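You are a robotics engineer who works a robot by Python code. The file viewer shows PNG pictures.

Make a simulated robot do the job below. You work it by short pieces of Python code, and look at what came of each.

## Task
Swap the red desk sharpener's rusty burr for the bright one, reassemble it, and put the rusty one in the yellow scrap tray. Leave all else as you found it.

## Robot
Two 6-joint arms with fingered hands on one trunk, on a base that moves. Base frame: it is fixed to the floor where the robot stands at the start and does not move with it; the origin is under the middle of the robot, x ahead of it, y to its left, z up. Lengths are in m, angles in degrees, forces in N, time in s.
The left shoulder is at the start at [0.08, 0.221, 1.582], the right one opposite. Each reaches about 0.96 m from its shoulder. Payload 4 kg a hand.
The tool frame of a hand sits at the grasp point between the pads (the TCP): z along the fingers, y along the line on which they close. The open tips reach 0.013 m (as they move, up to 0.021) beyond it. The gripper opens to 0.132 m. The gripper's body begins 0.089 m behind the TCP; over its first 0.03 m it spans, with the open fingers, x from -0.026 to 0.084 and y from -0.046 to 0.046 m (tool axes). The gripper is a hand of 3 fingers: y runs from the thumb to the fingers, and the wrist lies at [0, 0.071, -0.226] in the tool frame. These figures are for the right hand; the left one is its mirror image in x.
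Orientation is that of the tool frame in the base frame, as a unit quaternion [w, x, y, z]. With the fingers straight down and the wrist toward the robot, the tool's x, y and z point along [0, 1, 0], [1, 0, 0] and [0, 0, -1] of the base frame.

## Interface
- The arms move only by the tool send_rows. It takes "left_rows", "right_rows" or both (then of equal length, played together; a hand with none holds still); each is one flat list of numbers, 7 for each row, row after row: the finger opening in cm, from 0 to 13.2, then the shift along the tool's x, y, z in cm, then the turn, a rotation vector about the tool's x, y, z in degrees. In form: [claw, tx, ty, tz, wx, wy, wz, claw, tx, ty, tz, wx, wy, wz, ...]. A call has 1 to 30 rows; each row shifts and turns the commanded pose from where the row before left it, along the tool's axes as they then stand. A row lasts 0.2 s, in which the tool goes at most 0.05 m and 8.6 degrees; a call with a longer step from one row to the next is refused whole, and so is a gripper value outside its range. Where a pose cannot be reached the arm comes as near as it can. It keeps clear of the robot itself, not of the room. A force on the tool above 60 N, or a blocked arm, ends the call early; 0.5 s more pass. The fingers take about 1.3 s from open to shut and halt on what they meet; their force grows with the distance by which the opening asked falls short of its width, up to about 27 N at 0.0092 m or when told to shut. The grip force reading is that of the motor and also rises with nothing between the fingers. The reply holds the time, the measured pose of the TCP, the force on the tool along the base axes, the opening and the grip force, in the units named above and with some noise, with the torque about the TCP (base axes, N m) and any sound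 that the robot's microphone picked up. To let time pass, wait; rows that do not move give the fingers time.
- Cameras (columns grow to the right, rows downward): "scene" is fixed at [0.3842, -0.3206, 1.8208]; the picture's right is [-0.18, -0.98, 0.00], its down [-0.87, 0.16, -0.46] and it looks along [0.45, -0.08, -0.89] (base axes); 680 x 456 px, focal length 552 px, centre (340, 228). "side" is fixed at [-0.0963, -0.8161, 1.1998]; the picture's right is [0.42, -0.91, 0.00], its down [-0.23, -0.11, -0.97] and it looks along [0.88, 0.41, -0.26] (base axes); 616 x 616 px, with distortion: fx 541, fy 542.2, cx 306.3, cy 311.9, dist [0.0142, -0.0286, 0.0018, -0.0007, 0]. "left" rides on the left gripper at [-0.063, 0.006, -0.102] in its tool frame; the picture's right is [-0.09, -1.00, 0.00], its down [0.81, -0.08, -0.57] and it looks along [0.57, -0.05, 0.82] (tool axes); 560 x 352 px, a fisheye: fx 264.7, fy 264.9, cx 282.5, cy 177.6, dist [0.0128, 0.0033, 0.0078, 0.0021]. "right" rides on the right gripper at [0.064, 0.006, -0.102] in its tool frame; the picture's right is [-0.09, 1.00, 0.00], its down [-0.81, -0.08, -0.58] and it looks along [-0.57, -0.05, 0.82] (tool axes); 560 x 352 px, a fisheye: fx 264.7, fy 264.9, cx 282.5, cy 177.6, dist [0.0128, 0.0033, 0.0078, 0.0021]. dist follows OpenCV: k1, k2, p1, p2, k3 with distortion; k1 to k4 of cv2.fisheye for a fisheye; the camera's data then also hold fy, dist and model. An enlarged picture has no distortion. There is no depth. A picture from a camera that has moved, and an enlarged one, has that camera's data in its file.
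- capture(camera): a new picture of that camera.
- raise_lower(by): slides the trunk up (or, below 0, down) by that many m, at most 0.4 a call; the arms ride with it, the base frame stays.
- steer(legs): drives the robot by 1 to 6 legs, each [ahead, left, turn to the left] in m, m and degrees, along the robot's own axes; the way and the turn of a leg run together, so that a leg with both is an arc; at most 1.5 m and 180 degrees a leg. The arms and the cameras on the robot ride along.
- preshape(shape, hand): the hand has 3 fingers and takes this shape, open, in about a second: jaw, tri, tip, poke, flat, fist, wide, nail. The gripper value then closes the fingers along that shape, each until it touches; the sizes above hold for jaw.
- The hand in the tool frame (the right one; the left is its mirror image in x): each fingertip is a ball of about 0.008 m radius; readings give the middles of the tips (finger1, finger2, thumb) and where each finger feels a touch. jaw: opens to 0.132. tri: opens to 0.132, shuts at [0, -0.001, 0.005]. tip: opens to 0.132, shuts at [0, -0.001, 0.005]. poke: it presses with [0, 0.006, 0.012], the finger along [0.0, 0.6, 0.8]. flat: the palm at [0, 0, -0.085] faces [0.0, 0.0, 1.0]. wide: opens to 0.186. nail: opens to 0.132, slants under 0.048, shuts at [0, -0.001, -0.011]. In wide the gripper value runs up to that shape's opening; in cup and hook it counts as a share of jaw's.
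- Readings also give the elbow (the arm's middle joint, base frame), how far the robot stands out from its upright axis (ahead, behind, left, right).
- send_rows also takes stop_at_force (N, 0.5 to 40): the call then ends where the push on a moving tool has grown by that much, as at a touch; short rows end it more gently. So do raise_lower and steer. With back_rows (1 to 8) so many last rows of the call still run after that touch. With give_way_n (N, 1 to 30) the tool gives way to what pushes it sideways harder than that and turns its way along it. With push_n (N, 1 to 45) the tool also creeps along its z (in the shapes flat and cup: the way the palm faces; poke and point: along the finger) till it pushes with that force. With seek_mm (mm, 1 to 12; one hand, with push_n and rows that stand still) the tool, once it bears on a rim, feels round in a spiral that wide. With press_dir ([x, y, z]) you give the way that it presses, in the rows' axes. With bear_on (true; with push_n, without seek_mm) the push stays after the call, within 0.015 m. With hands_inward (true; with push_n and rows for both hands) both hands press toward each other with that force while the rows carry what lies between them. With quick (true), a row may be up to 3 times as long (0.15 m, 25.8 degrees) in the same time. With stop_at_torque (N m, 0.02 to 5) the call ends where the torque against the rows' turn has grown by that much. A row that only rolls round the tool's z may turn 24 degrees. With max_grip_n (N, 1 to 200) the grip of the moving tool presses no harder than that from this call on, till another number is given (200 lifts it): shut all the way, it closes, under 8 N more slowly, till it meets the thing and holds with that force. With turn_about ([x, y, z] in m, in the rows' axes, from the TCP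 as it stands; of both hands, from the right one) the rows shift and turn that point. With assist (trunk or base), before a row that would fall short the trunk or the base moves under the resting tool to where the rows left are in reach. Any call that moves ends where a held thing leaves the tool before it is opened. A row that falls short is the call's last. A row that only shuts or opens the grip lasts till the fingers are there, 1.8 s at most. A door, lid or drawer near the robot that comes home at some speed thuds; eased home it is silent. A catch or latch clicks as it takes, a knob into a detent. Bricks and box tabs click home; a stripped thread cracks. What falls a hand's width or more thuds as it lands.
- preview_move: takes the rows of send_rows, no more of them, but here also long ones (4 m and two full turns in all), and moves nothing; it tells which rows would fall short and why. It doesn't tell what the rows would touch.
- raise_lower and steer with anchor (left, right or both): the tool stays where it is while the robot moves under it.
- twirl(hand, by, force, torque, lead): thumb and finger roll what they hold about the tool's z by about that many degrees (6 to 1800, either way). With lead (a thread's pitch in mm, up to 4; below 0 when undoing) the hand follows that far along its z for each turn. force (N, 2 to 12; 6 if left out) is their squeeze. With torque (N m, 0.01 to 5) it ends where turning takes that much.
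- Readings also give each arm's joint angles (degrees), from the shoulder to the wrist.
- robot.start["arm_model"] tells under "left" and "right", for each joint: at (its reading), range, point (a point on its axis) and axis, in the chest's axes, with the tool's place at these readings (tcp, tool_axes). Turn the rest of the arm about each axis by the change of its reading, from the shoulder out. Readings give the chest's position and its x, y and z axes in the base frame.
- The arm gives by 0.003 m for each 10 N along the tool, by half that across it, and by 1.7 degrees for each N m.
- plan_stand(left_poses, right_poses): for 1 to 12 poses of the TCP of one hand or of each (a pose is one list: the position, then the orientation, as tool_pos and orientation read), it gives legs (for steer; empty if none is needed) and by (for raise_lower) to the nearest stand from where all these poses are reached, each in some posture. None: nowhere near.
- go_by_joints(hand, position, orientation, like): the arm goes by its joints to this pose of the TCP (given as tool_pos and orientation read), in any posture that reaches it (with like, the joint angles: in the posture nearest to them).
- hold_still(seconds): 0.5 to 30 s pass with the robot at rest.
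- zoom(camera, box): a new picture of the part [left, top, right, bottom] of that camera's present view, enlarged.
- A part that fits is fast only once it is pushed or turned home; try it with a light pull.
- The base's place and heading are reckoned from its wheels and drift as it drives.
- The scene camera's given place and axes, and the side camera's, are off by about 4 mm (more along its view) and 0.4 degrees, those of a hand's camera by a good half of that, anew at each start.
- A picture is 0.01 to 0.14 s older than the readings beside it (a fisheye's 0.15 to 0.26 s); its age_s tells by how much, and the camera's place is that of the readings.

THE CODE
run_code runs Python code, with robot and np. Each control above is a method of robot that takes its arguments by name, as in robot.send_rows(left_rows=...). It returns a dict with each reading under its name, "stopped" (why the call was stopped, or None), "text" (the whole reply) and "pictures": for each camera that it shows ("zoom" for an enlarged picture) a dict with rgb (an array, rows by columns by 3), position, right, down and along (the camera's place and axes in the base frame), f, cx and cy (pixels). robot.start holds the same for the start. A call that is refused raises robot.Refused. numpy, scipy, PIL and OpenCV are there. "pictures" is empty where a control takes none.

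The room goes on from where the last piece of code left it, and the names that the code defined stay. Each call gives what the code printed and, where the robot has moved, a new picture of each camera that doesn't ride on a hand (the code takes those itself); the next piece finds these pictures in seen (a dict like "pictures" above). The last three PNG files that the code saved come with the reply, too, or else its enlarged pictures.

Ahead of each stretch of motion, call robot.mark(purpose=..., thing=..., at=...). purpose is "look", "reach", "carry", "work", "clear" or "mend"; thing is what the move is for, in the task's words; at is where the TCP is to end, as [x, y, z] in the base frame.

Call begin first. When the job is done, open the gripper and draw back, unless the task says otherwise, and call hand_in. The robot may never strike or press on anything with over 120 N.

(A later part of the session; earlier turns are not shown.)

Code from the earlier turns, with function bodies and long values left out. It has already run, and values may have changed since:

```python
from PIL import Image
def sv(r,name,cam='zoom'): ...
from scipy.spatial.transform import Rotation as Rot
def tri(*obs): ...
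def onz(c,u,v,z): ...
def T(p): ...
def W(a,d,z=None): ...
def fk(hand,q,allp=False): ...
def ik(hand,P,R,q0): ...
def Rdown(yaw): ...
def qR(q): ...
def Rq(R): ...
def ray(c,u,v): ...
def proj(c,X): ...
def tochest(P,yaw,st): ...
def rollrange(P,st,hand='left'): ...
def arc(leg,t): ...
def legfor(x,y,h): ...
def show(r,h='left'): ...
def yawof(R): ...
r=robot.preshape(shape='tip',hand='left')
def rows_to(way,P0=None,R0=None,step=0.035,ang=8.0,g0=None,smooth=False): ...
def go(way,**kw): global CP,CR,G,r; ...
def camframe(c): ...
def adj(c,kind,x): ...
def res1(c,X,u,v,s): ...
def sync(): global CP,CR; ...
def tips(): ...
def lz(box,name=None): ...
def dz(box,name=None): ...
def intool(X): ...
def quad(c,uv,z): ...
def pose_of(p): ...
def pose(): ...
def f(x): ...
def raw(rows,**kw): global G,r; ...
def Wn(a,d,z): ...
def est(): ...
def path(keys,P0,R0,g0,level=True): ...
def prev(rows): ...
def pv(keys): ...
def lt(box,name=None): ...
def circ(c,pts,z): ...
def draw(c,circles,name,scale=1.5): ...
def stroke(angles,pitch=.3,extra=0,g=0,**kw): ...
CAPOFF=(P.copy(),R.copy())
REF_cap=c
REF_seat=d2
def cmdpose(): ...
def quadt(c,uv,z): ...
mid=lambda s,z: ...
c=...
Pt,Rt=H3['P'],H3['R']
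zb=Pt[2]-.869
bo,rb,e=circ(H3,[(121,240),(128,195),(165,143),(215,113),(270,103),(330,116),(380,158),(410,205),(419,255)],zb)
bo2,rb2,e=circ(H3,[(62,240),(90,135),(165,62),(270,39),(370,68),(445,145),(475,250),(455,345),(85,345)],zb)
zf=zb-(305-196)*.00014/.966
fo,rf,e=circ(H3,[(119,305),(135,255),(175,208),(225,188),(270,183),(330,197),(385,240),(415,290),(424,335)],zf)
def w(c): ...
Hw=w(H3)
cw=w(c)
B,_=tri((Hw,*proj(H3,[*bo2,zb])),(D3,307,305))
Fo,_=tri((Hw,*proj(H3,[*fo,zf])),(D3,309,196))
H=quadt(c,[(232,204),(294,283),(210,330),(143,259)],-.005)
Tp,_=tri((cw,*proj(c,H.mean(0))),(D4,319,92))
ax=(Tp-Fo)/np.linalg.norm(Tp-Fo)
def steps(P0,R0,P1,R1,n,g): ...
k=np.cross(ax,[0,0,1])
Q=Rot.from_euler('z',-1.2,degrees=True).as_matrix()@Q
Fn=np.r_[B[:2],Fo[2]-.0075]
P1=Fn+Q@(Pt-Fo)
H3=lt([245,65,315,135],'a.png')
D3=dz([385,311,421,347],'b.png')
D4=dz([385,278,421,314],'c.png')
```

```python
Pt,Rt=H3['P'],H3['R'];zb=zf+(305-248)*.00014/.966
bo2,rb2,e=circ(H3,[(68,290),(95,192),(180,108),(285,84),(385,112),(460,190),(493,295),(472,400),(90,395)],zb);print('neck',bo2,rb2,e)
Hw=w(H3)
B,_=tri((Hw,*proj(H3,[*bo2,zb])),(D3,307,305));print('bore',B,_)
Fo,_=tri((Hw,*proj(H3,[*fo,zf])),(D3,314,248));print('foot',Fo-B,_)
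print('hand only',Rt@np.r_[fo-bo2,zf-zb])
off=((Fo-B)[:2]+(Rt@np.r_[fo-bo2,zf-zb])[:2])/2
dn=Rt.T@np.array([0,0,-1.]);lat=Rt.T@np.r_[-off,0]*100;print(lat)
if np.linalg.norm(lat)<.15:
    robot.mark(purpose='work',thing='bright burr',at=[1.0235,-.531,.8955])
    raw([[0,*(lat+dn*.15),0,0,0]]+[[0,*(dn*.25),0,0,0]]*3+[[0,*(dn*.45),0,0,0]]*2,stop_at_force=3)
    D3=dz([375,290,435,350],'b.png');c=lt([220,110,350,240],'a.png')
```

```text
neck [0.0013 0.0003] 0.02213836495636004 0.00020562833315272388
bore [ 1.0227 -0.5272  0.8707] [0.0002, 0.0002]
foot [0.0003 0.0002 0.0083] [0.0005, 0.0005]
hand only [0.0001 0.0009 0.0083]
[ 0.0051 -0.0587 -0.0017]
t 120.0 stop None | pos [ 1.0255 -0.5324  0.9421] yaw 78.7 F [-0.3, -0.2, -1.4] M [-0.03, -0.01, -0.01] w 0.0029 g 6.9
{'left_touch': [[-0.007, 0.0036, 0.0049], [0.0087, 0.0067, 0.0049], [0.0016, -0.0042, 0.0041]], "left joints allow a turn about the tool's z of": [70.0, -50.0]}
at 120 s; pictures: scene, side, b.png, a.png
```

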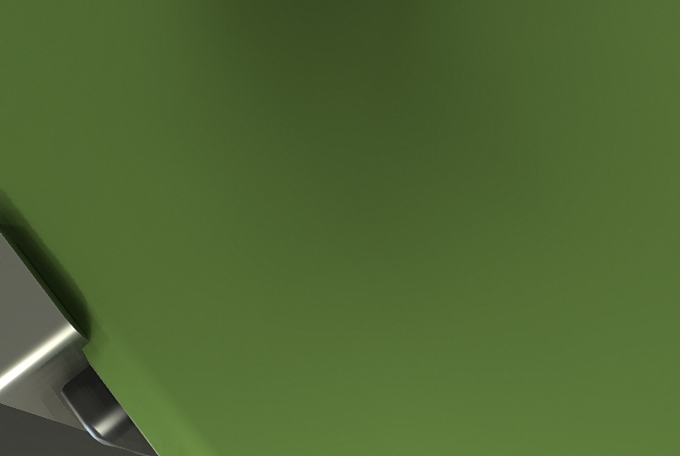

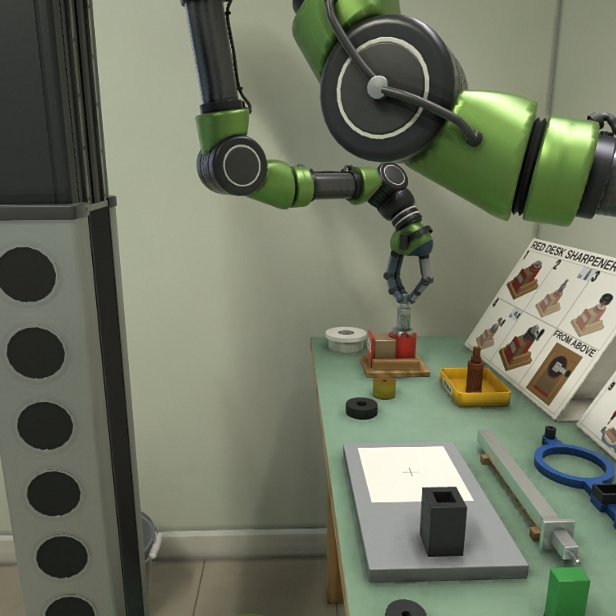

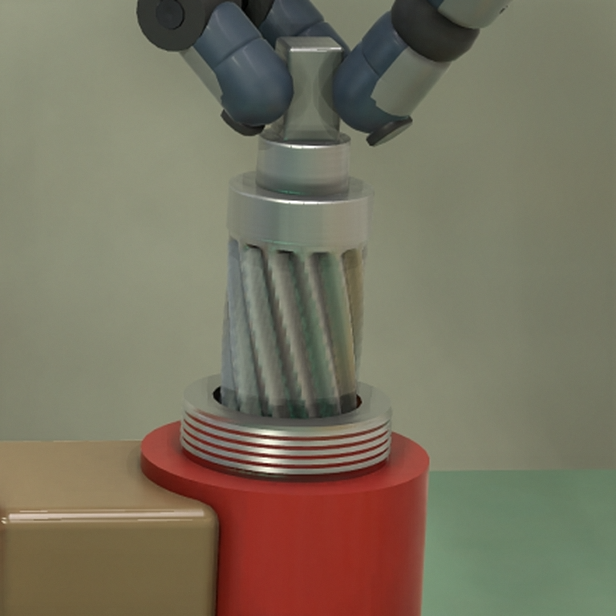

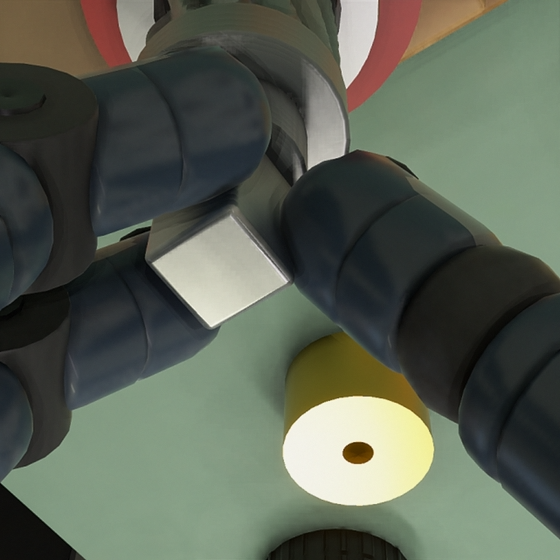

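```python
raw([[0,*(dn*.5),0,0,0]]*8+[[0,*(dn*.25),0,0,0]]*5,stop_at_force=3.5)
print(est()[0])
D3=dz([380,305,426,351],'b.png');c=lt([220,110,350,240],'a.png')
```

```text
t 122.8 stop stopped in row 11 (left hand): the force on the tool changed by as much as was asked; the commanded pose now lies on the row's line, as far along as the tool got | pos [ 1.0236 -0.5316  0.8994] yaw 78.7 F [-1.4, 0.8, -2.4] M [-0.05, -0.01, 0.02] w 0.0029 g 6.4
{'left_touch': [[-0.0065, 0.0036, 0.0045], [0.0083, 0.007, 0.0044], [0.0028, -0.0041, 0.0032]], "left joints allow a turn about the tool's z of": [90.0, -50.0], 'stopped in row 11 (left hand)': "the force on the tool changed by as much as was asked; the commanded pose now lies on the row's line, as far along as the tool got"}
[ 1.024  -0.532   0.8992]
at 123 s; pictures: scene, side, b.png, a.png
```

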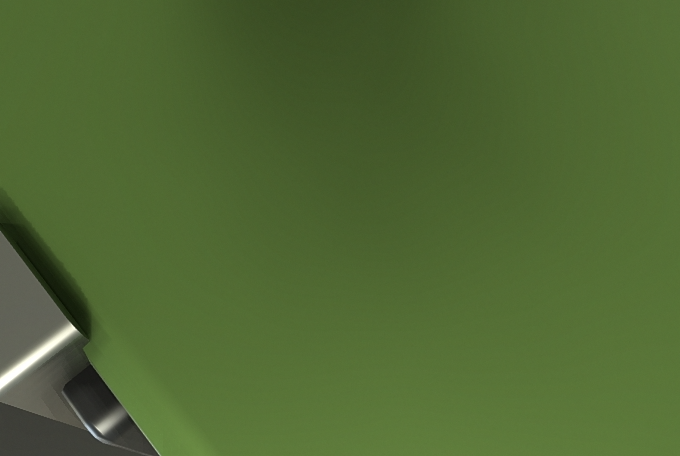

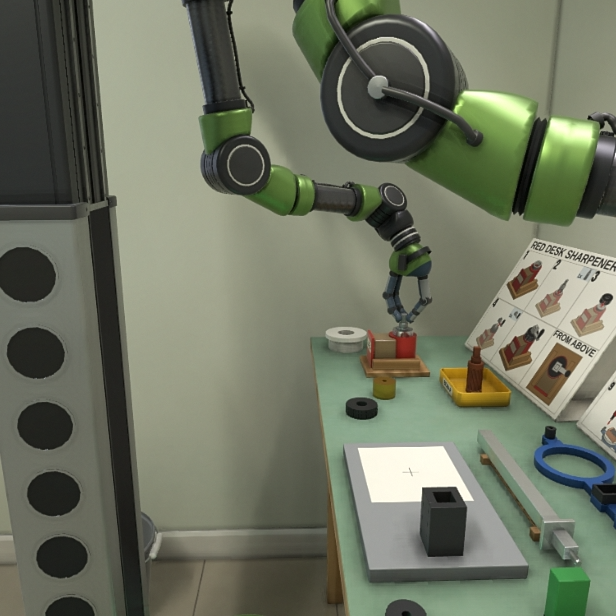

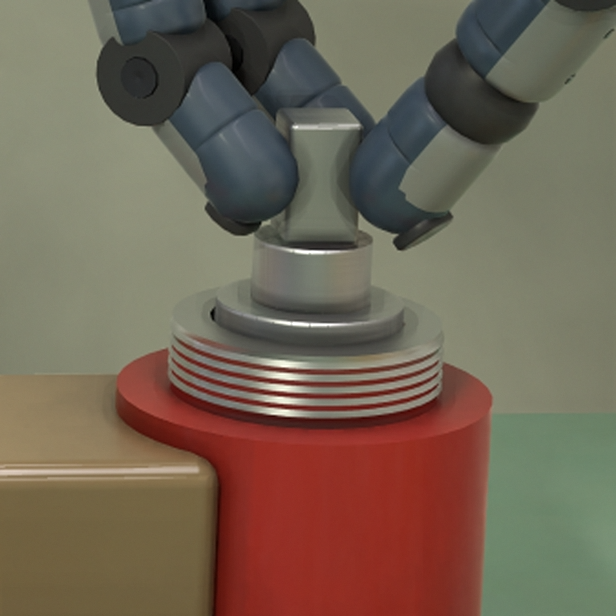

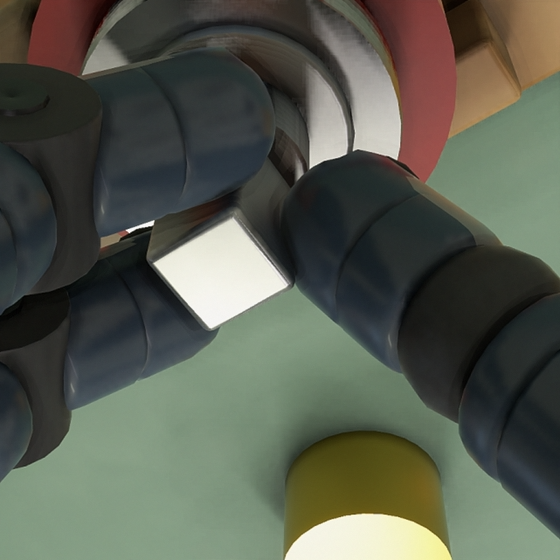

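```python
lat=Rt.T@np.array([-.04,.025,0])
raw([[0,*(lat+dn*.1),0,0,0]]+[[0,*(dn*.15),0,0,0]]*4,stop_at_force=9)
print(est()[0])
D3=dz([380,305,426,351],'b.png');c=lt([220,110,350,240],'a.png')
```

```text
t 124.0 stop None | pos [ 1.025  -0.5322  0.8954] yaw 78.7 F [-1.8, 1.6, 3.0] M [0.0, 0.01, -0.02] w 0.0029 g 7.4
{'left_touch': [[-0.0055, 0.0044, 0.0047], [0.0077, 0.006, 0.0041], [0.0024, -0.0037, 0.0033]], "left joints allow a turn about the tool's z of": [110.0, -50.0]}
[ 1.0243 -0.532   0.8956]
at 124 s; pictures: scene, side, b.png, a.png
```

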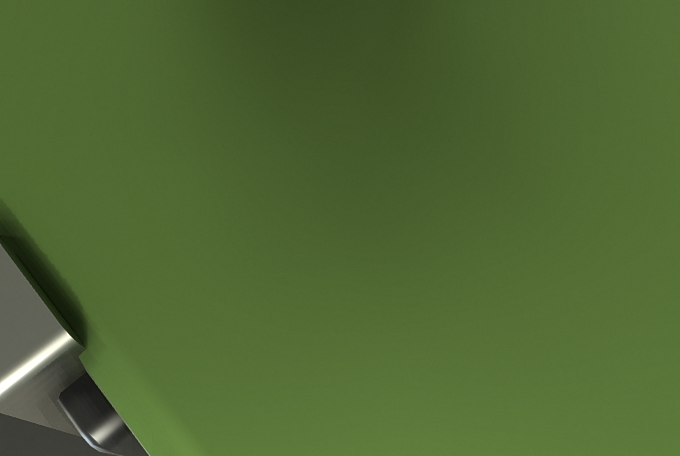

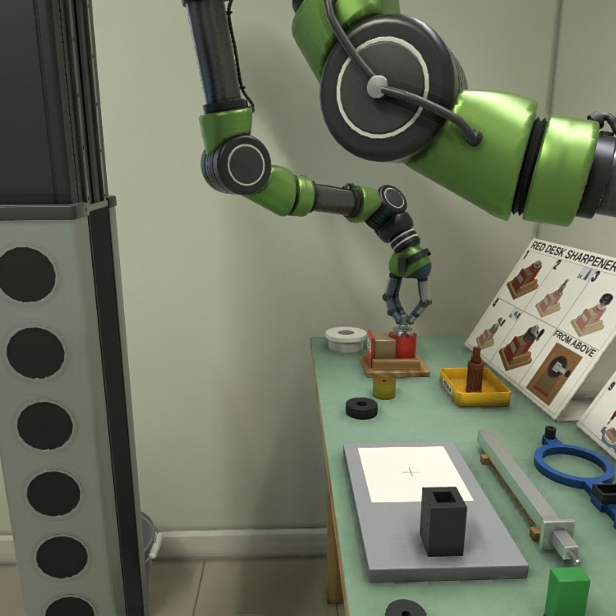

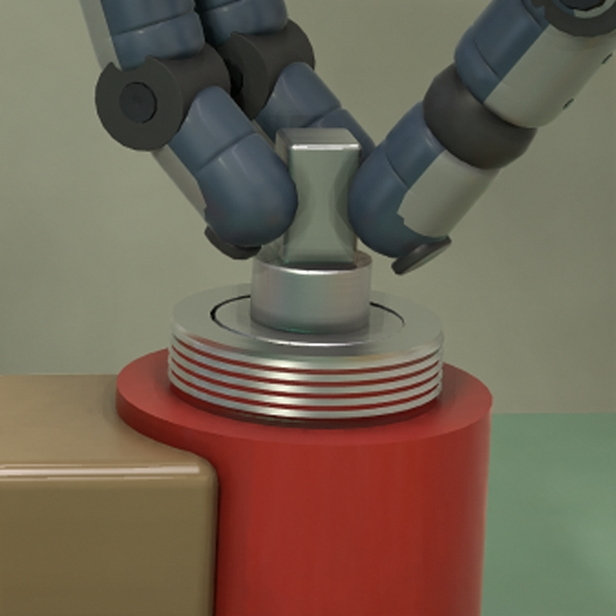

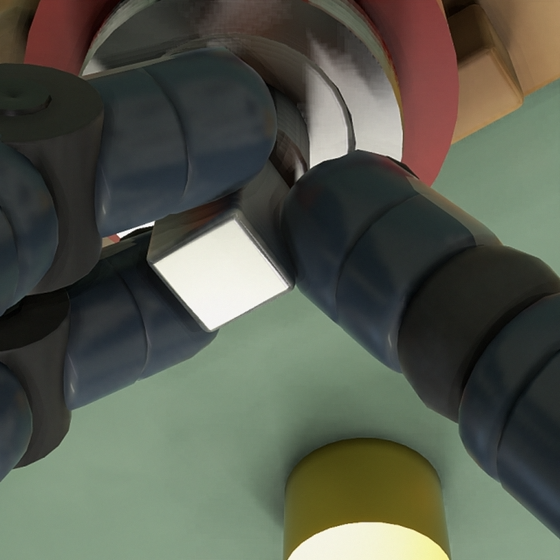

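```python
robot.mark(purpose='clear',thing='bright burr',at=[1.024,-.532,.90])
raw([[3.0,0,0,-.05,0,0,0],[3.4,0,0,-.5,0,0,0]])
D3=dz([380,305,426,351],'b.png');c=lt([220,110,350,240],'a.png')
a=REF_seat['rgb'][100:440,150:470];b=D3['rgb'][100:440,150:470]
Image.fromarray(np.hstack([a[:,:160],b[:,160:],b[:,:160],a[:,160:]])).resize((1280,680),Image.LANCZOS).save('c.png')
```

```text
t 126.7 stop None | pos [ 1.0252 -0.5316  0.8987] yaw 78.7 F [-0.6, 0.5, 0.4] M [-0.01, 0.0, 0.01] w 0.0323 g 0.0
{"left joints allow a turn about the tool's z of": [100.0, -50.0]}
at 127 s; pictures: scene, side, b.png, a.png, c.png
```

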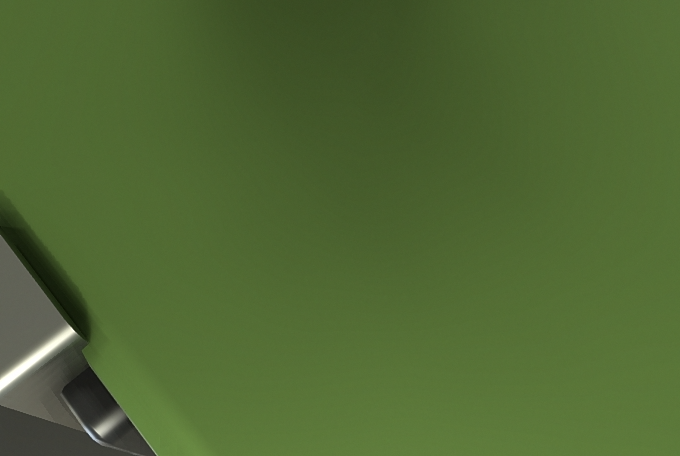

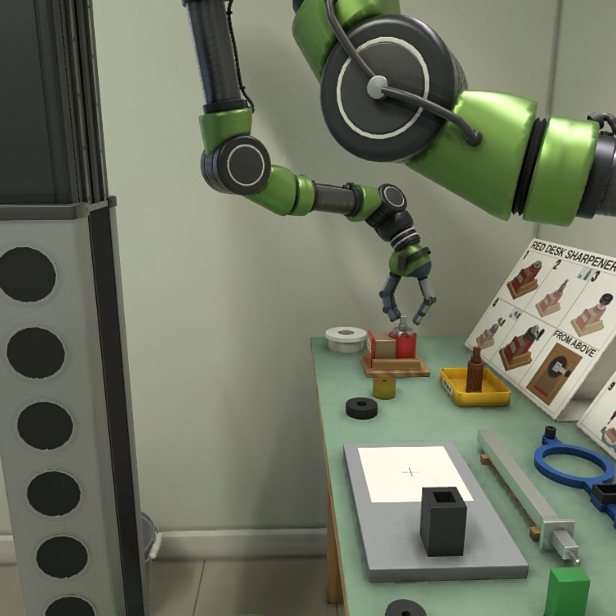

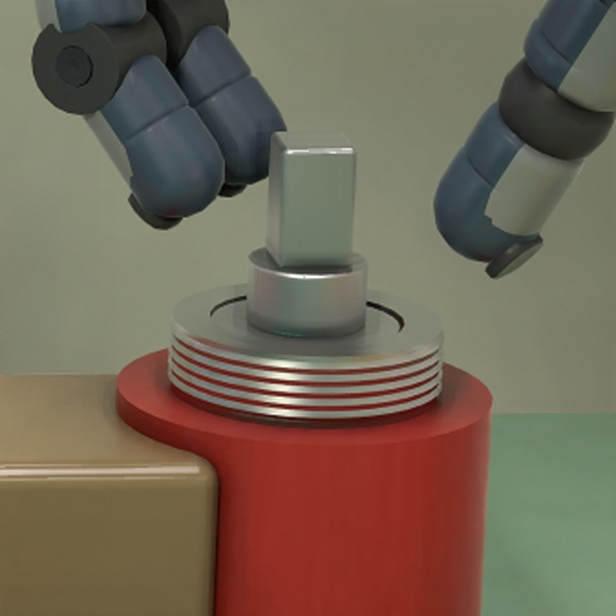

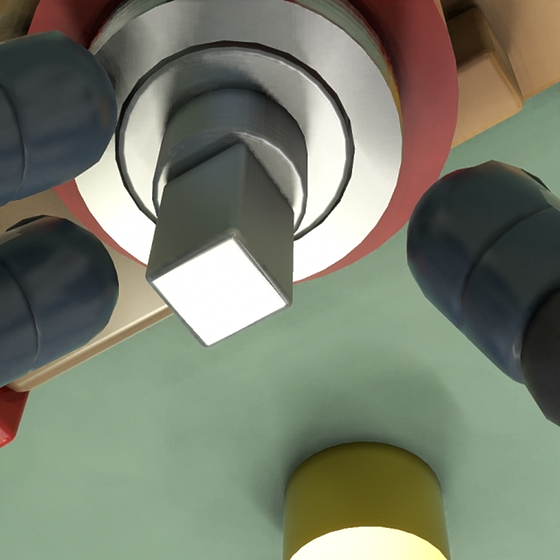

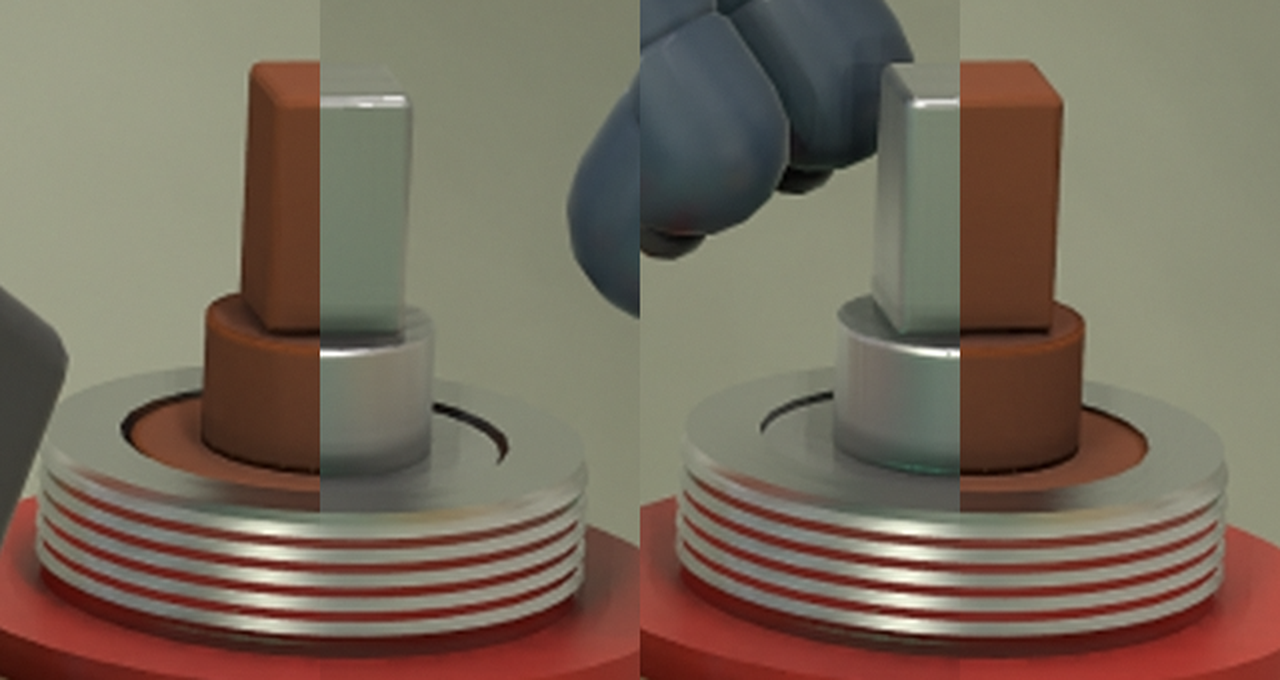

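```python
P,R=cmdpose();TG=np.array([.7700,-.5280]);dy=69.2-yawof(R)
mid=lambda s,z:[*(P[:2]*(1-s)+TG*s),z]
rows=path([(2,mid(.01,.922),0,3.8),(4,mid(.22,.93),dy*.3,5),(7,mid(.72,.895),dy*.8,6.4),(10,mid(.98,.835),dy,6.9),(12,mid(1,.807),dy,6.8),(13,mid(1,.7985),dy,6.6)],P,R,3.4)
if prev(rows):
    robot.mark(purpose='reach',thing='cap of the red desk sharpener',at=[*TG.tolist(),.7965])
    raw(rows)
    print(cmdpose()[0],est()[0],est()[1][:,2])
    c=lt([200,90,370,260],'a.png');d=dz([330,360,410,440],'b.png')
```

```text
rows 13 max step cm 4.95 max turn 1.82
every row is in reach
t 129.9 stop None | pos [ 0.77   -0.5276  0.8   ] yaw 69.1 F [0.1, 0.3, -0.5] M [-0.05, 0.01, -0.01] w 0.0655 g 0.0
{"left joints allow a turn about the tool's z of": [310.0, -20.0]}
[ 0.7701 -0.5272  0.7981] [ 0.7695 -0.5276  0.7995] [ 0.0021  0.0032 -1.    ]
at 130 s; pictures: scene, side, a.png, b.png
```

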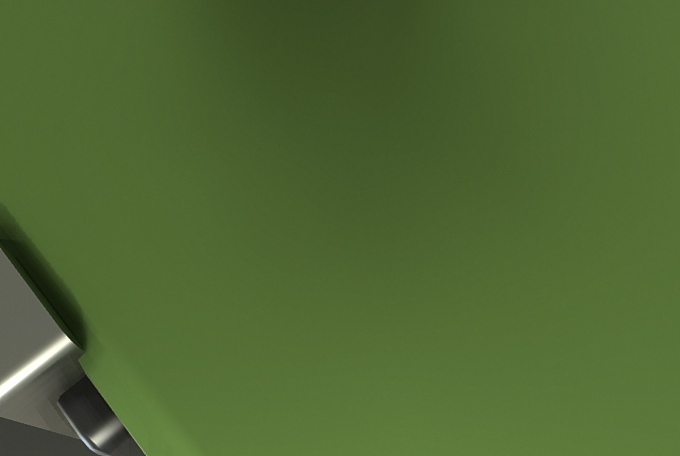

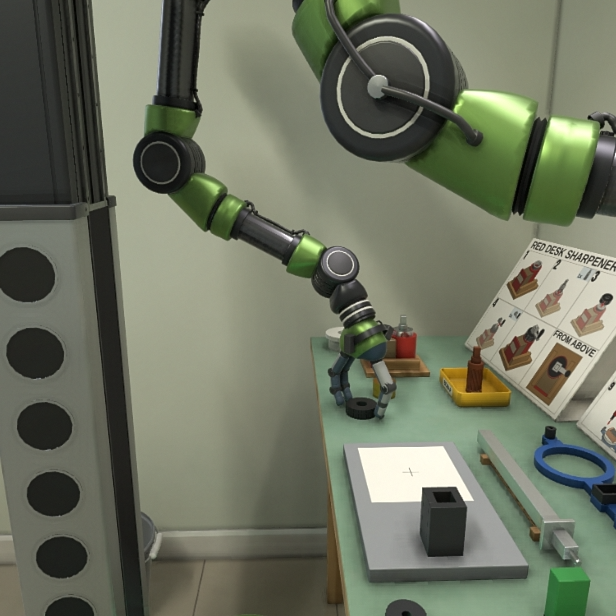

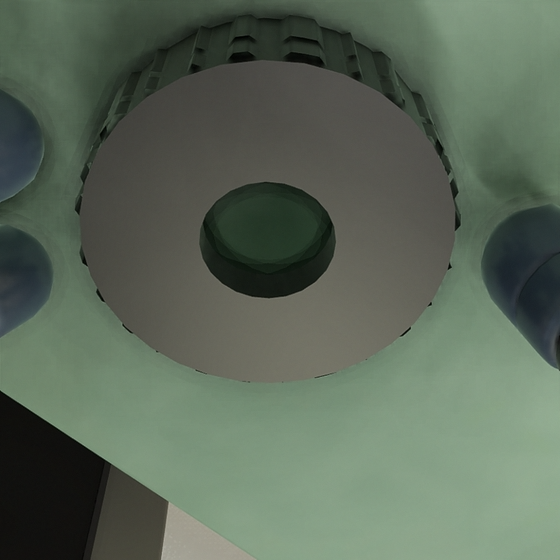

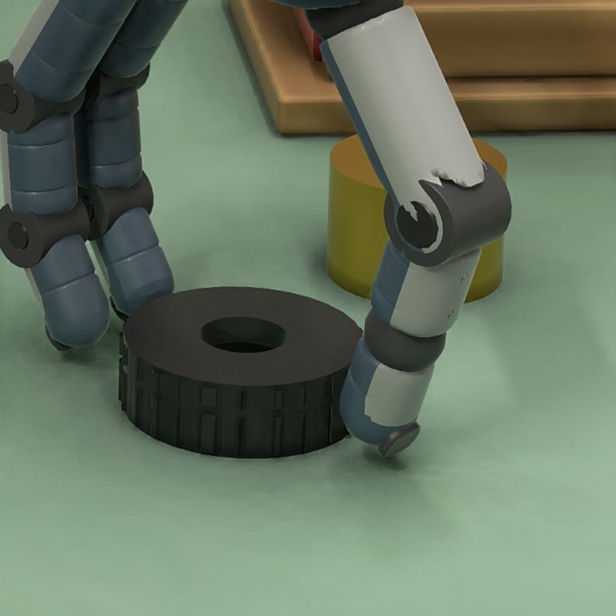

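```python
pts=[(80,222),(100,145),(170,82),(268,60),(365,85),(435,150),(455,225),(430,305),(360,362),(268,382),(170,358),(100,295)]
for z in (0,.001,.002): print(z,circ(c,pts,z))
print('hole',circ(c,[(200,238),(220,198),(268,182),(315,198),(336,240),(315,282),(268,297),(220,280)],.001))
cc,rad,_=circ(c,pts,.001)
raw([[6.2,(cc[0]-.0003)*100,(cc[1]+.0004)*100,.3,0,0,0],[0,0,0,0,0,0,0],[0,0,0,0,0,0,0]],max_grip_n=20)
print(r['left_fingertips'],est()[0])
c=lt([200,90,370,260],'a.png');d=dz([330,360,410,440],'b.png')
```

```text
0 (array([-0.0013, -0.0008]), np.float64(0.027793573587661952), np.float64(0.00013594153597411136))
0.001 (array([-0.0007, -0.0009]), np.float64(0.02806289628449955), np.float64(0.00013725882397830794))
0.002 (array([-0.0001, -0.0009]), np.float64(0.028332218981337122), np.float64(0.00013857611198250325))
hole (array([-0.0008, -0.001 ]), np.float64(0.010215141393383273), np.float64(5.478970241386036e-05))
t 131.5 stop None | pos [ 0.7711 -0.5291  0.7961] yaw 69.0 F [-0.5, 0.6, 0.2] M [0.01, 0.06, 0.01] w 0.0478 g 20.1
{'left_mean force': [-0.05, 0.02, -0.29], 'left_touch': [[-0.0108, 0.0278, 0.0051], [0.0088, 0.0271, 0.0049], [-0.0007, -0.0254, 0.003]], 'right_mean force': [0.07, -0.19, -0.31], "left joints allow a turn about the tool's z of": [310.0, -20.0]}
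[[-0.0122, 0.0329, 0.0049], [0.0117, 0.0322, 0.0051], [0.0007, -0.0312, 0.0035]] [ 0.7702 -0.5283  0.7957]
at 132 s; pictures: scene, side, a.png, b.png
```

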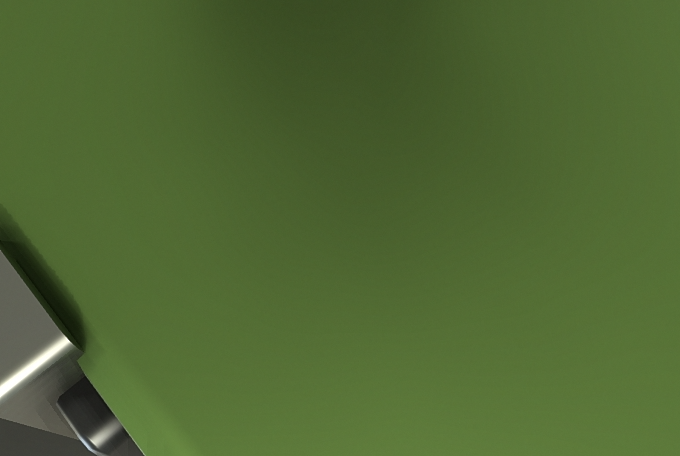

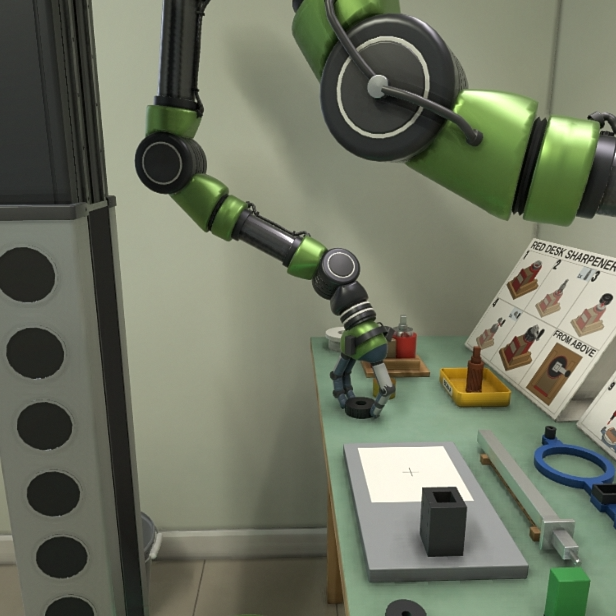

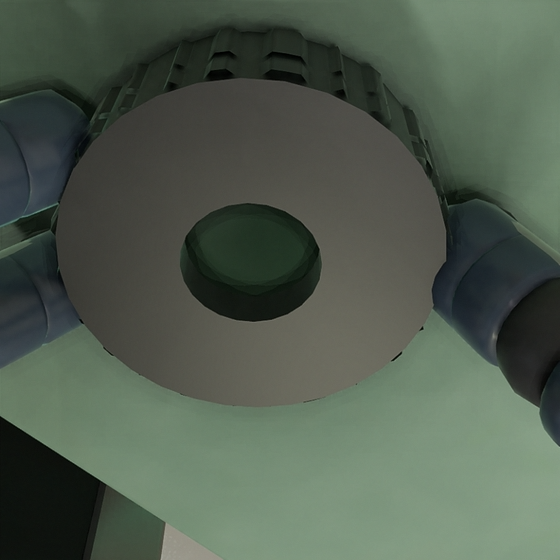

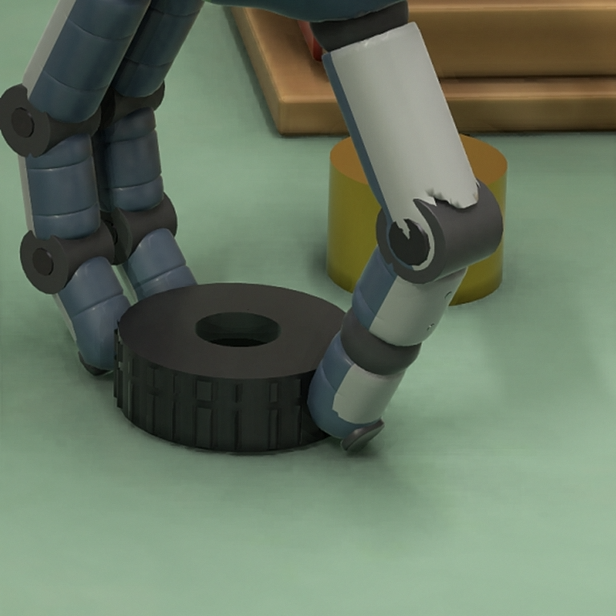

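```python
P,R=cmdpose();EC=np.array([.0002,.0016,0]);AX=np.array([1.0223,-.5271]);TG=AX-(Rdown(122)@EC)[:2];dy=122-yawof(R)
mid=lambda s,z:[*(P[:2]*(1-s)+TG*s),z]
rows=path([(1,mid(0,.803),0,0),(3,mid(.04,.848),6,0),(6,mid(.38,.915),dy*.48,0),(9,mid(.84,.935),dy*.88,0),(11,mid(.99,.931),dy,0),(13,mid(1,.912),dy,0),(15,mid(1,.8925),dy,0)],P,R,0)
if prev(rows):
    robot.mark(purpose='carry',thing='cap of the red desk sharpener',at=[*TG.tolist(),.879])
    raw(rows[:12])
    print(cmdpose()[0],est()[0],est()[1][:,2])
    c=lt([200,70,370,240],'a.png');d=dz([375,290,435,350],'b.png')
```

```text
rows 15 max step cm 4.37 max turn 7.73
every row is in reach
t 134.4 stop None | pos [ 1.0228 -0.5288  0.9234] yaw 121.8 F [0.1, 0.2, -0.4] M [0.02, 0.02, -0.02] w 0.0477 g 19.7
{'left_touch': [[-0.0115, 0.0284, 0.005], [0.0096, 0.0266, 0.005], [-0.0013, -0.0248, 0.0029]], "left joints allow a turn about the tool's z of": [120.0, -10.0]}
[ 1.0227 -0.5282  0.9232] [ 1.0227 -0.5279  0.9231] [-0.0007 -0.0027 -1.    ]
at 134 s; pictures: scene, side, a.png, b.png
```

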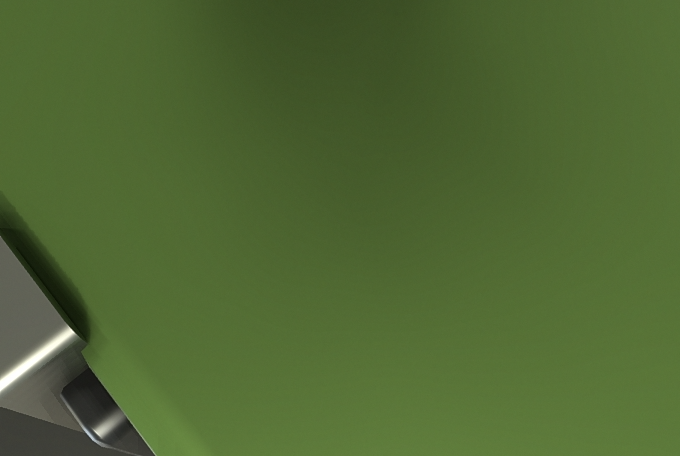

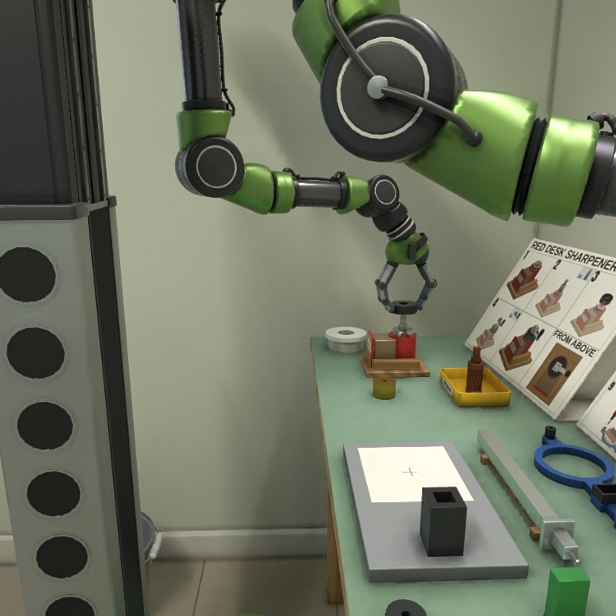

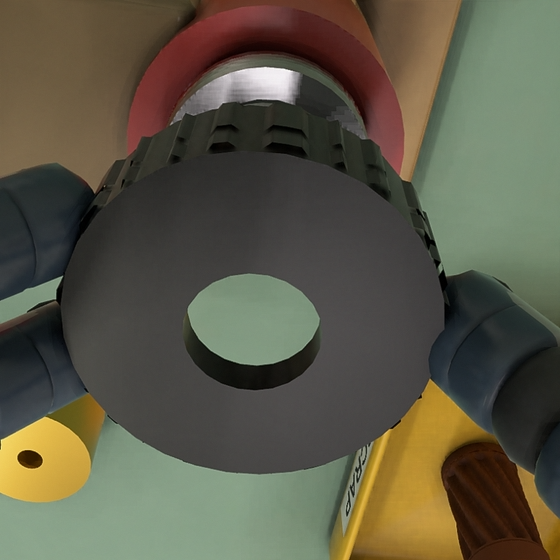

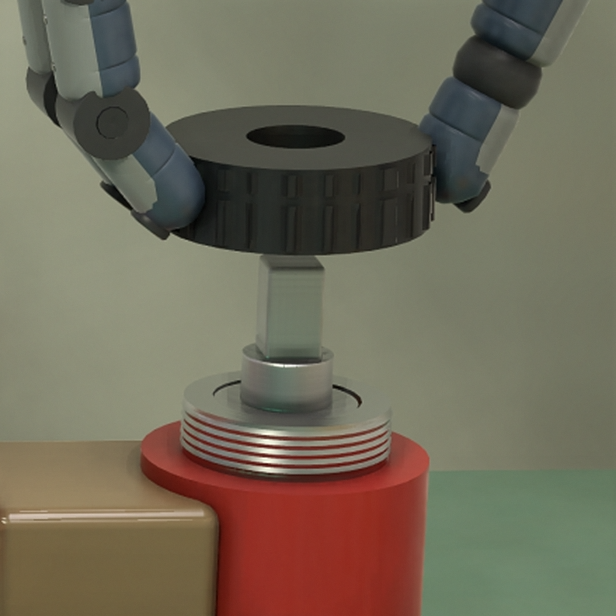

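```python
Pt,Rt=c['P'],c['R']
cp,rc,e=circ(c,[(62,310),(85,235),(160,172),(255,151),(355,178),(422,245),(445,320),(410,410),(340,460),(255,474),(160,450),(90,388)],-.0028);print('cap',cp,rc,e)
zr=Pt[2]-.8572
rd,rr_,e=circ(c,[(127,150),(140,85),(190,25),(265,5),(340,25),(390,80),(404,150)],zr);print('red',rd,rr_,e)
cw=w(c)
Cc,_=tri((cw,*proj(c,[*cp,-.0028])),(d,296,136));print('cap',Cc,_)
Rc,_=tri((cw,*proj(c,[*rd,zr])),(d,285,459));print('red',Rc,_)
print('diff',Cc-Rc,'hand only',Rt@np.r_[cp-rd,-.0028-zr])
```

```text
cap [0.0011 0.0008] 0.028514797602585882 0.00029998056056670843
red [-0.0018 -0.0003] 0.030265990582335617 0.00013640681225379002
cap [ 1.0222 -0.5262  0.9276] [0.0, 0.0]
red [ 1.024  -0.5267  0.8568] [0.0002, 0.0002]
diff [-0.0017  0.0005  0.0708] hand only [-0.0029 -0.0005  0.0685]
at 134 s; pictures: none, as the robot has not moved
```

```python
P,R=cmdpose()
rows=path([(1,P+[.0012,-.0002,-.006],0,0),(3,P+[.0018,-.0003,-.027],0,0),(4,P+[.0018,-.0003,-.0335],0,0)],P,R,0)
raw(rows)
print(cmdpose()[0],est()[0],est()[1][:,2])
c=lt([200,70,370,240],'a.png');d=dz([380,305,426,351],'b.png')
```

```text
rows 4 max step cm 1.06 max turn 0.01
t 135.8 stop None | pos [ 1.0244 -0.5275  0.8902] yaw 122.2 F [0.4, 0.1, -0.8] M [0.0, 0.0, 0.0] w 0.0478 g 19.9
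{'left_touch': [[-0.0116, 0.0285, 0.0051], [0.0091, 0.0268, 0.0045], [-0.001, -0.025, 0.0026]], "left joints allow a turn about the tool's z of": [340.0, -10.0]}
[ 1.0244 -0.5285  0.8902] [ 1.0239 -0.5268  0.8903] [ 0.      0.0017 -1.    ]
at 136 s; pictures: scene, side, a.png, b.png
```

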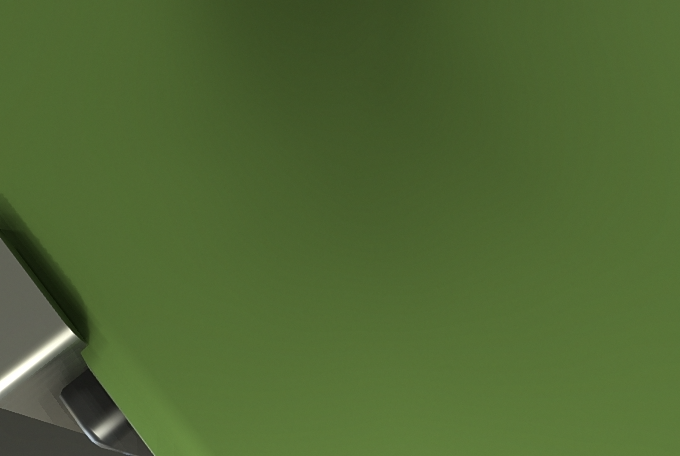

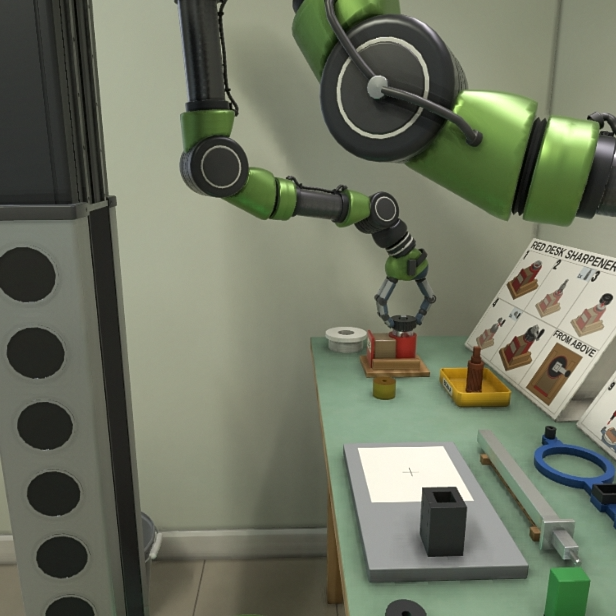

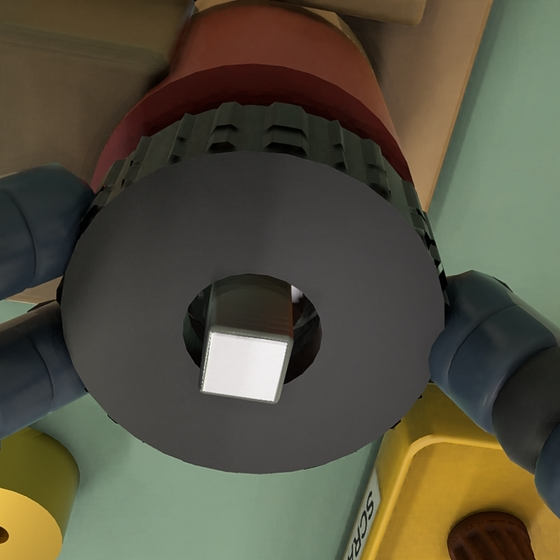

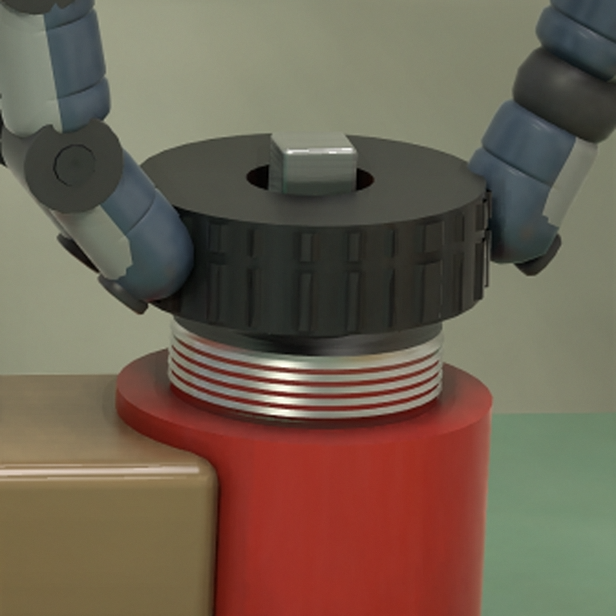

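```python
H=quadt(c,[(207,327),(294,335),(278,404),(199,395)],-.0087)
zr=c['P'][2]-.8572
print('red',circ(c,[(93,180),(125,115),(180,77),(250,64),(320,77),(378,118),(412,180)],zr),'cap',cp)
sx=float(np.clip((H.mean(0)[0]-cp[0])*100,-.06,.06))
robot.mark(purpose='work',thing='cap of the red desk sharpener',at=[1.0243,-.529,.873])
raw([[0,sx,-.06,.2,0,0,0]]+[[0,0,0,.25,0,0,0]]*2+[[0,0,0,.15,0,0,0]]*5,stop_at_force=3)
print(cmdpose()[0],est()[0],est()[1][:,2])
c=lt([200,70,370,240],'a.png');d=dz([380,305,426,351],'b.png')
```

```text
z -0.0087 centre [ 0.0028  0.0022 -0.0087] [(0.0124, -88.8), (0.0127, 5.0), (0.012, 93.2), (0.0122, -176.8)]
red (array([0.0014, 0.0018]), np.float64(0.030602425714960295), np.float64(0.00012949362612915384)) cap [0.0011 0.0008]
t 137.2 stop stopped in row 4 (left hand): the force on the tool changed by as much as was asked; the commanded pose now lies on the row's line, as far along as the tool got | pos [ 1.0255 -0.5293  0.8838] yaw 122.2 F [-0.6, 0.0, -0.1] M [0.01, 0.0, 0.01] w 0.0477 g 19.9
{'left_touch': [[-0.0106, 0.0275, 0.005], [0.009, 0.0277, 0.0049], [-0.0014, -0.0251, 0.0031]], "left joints allow a turn about the tool's z of": [340.0, -10.0], 'stopped in row 4 (left hand)': "the force on the tool changed by as much as was asked; the commanded pose now lies on the row's line, as far along as the tool got"}
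[ 1.0244 -0.5295  0.8852] [ 1.0248 -0.529   0.8845] [-0.0018  0.0032 -1.    ]
at 137 s; pictures: scene, side, a.png, b.png
```

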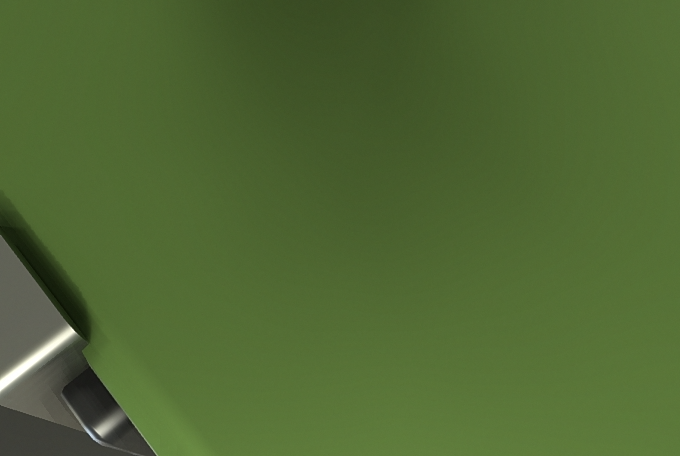

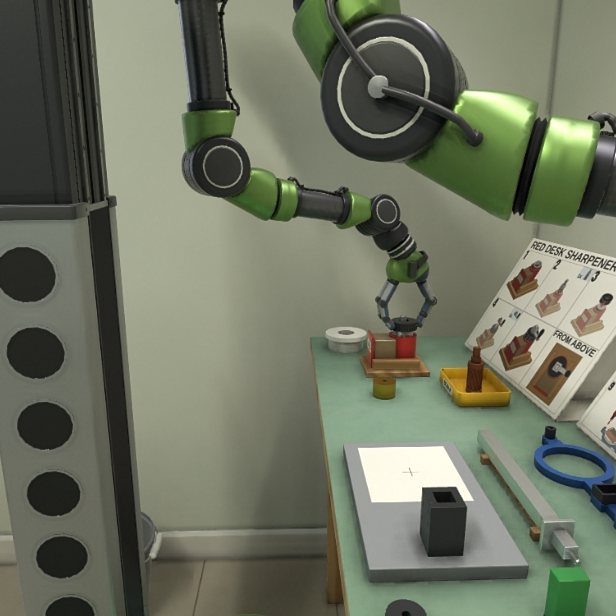

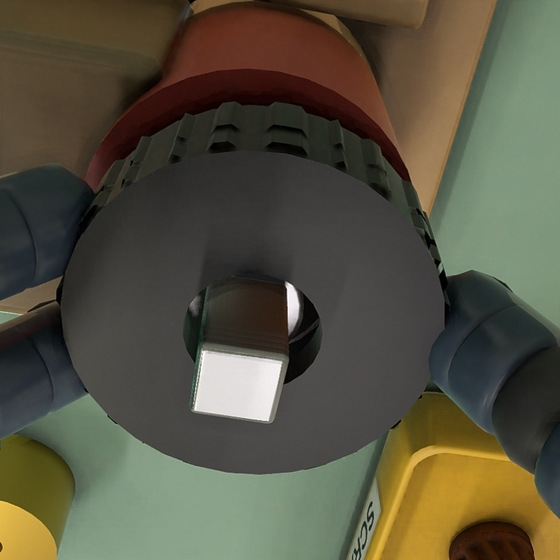

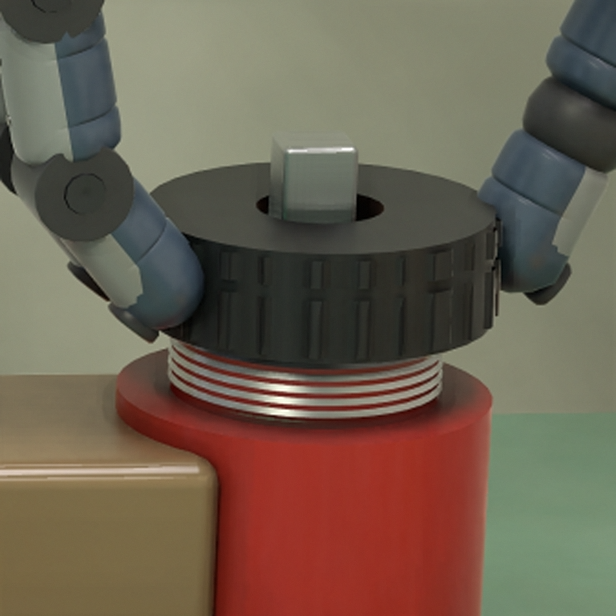

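```python
H=quadt(c,[(199,341),(289,350),(273,423),(191,413)],-.0028-.0108)
zr=c['P'][2]-.8572
for z in (zr-.001,zr,zr+.001): print('red',z,circ(c,[(88,178),(125,117),(180,81),(250,69),(320,82),(378,123),(412,182)],z),'cap',cp)
# same measure on the picture taken while the cap was still on its thread
cref=REF_cap
print('ref cap',circ(cref,[(71,235),(95,160),(165,97),(265,76),(365,101),(435,168),(460,245),(425,335),(350,390),(265,405),(170,383),(100,320)],-.0035))
print('ref red',circ(cref,[(108,100),(135,60),(190,17),(265,-1),(340,13),(400,55),(445,135)],CAPOFF[0][2]-.8572))
c2=lt([200,50,370,220],'a.png')
```

```text
z -0.013600000000000001 centre [ 0.0022  0.003  -0.0136] [(0.0123, -88.1), (0.0131, 4.4), (0.012, 93.9), (0.0126, -176.9)]
red 0.02692156270799395 (array([0.0002, 0.0022]), np.float64(0.030198693467121177), np.float64(7.270715058782649e-05)) cap [0.0011 0.0008]
red 0.027921562707993952 (array([0.0007, 0.0022]), np.float64(0.030430777592603563), np.float64(7.326592229359365e-05)) cap [0.0011 0.0008]
red 0.028921562707993953 (array([0.0012, 0.0022]), np.float64(0.03066286171808596), np.float64(7.382469399935834e-05)) cap [0.0011 0.0008]
ref cap (array([ 0.    , -0.0007]), np.float64(0.02820270882660949), np.float64(0.00026151930891262274))
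ref red (array([ 0.0007, -0.0015]), np.float64(0.030543371745689087), np.float64(0.00018607418528681076))
at 137 s; pictures: a.png
```

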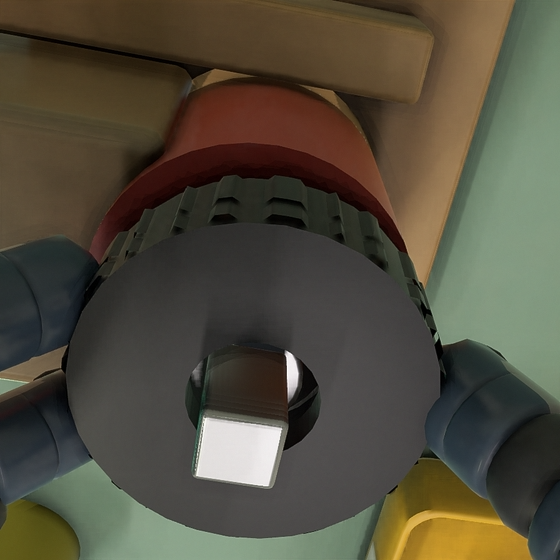

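```python
raw([[0,.02,.12,0,0,0,0]]+[[0,0,0,.12,0,0,0]]*7,stop_at_force=3.5)
print(cmdpose()[0],est()[0],est()[1][:,2])
c=lt([200,70,370,240],'a.png');d=dz([380,305,426,351],'b.png')
```

```text
t 139.1 stop stopped in row 7 (left hand): the force on the tool changed by as much as was asked; the commanded pose now lies on the row's line, as far along as the tool got | pos [ 1.0234 -0.5293  0.8835] yaw 122.2 F [-0.5, 0.8, 2.4] M [0.02, -0.01, 0.02] w 0.0477 g 20.2
{'left_touch': [[-0.0114, 0.0273, 0.005], [0.0101, 0.027, 0.0046], [-0.0011, -0.0263, 0.0039]], "left joints allow a turn about the tool's z of": [340.0, -10.0], 'stopped in row 7 (left hand)': "the force on the tool changed by as much as was asked; the commanded pose now lies on the row's line, as far along as the tool got"}
[ 1.0238 -0.5286  0.8831] [ 1.0229 -0.5284  0.8837] [-0.0006  0.0014 -1.    ]
at 139 s; pictures: scene, side, a.png, b.png
```

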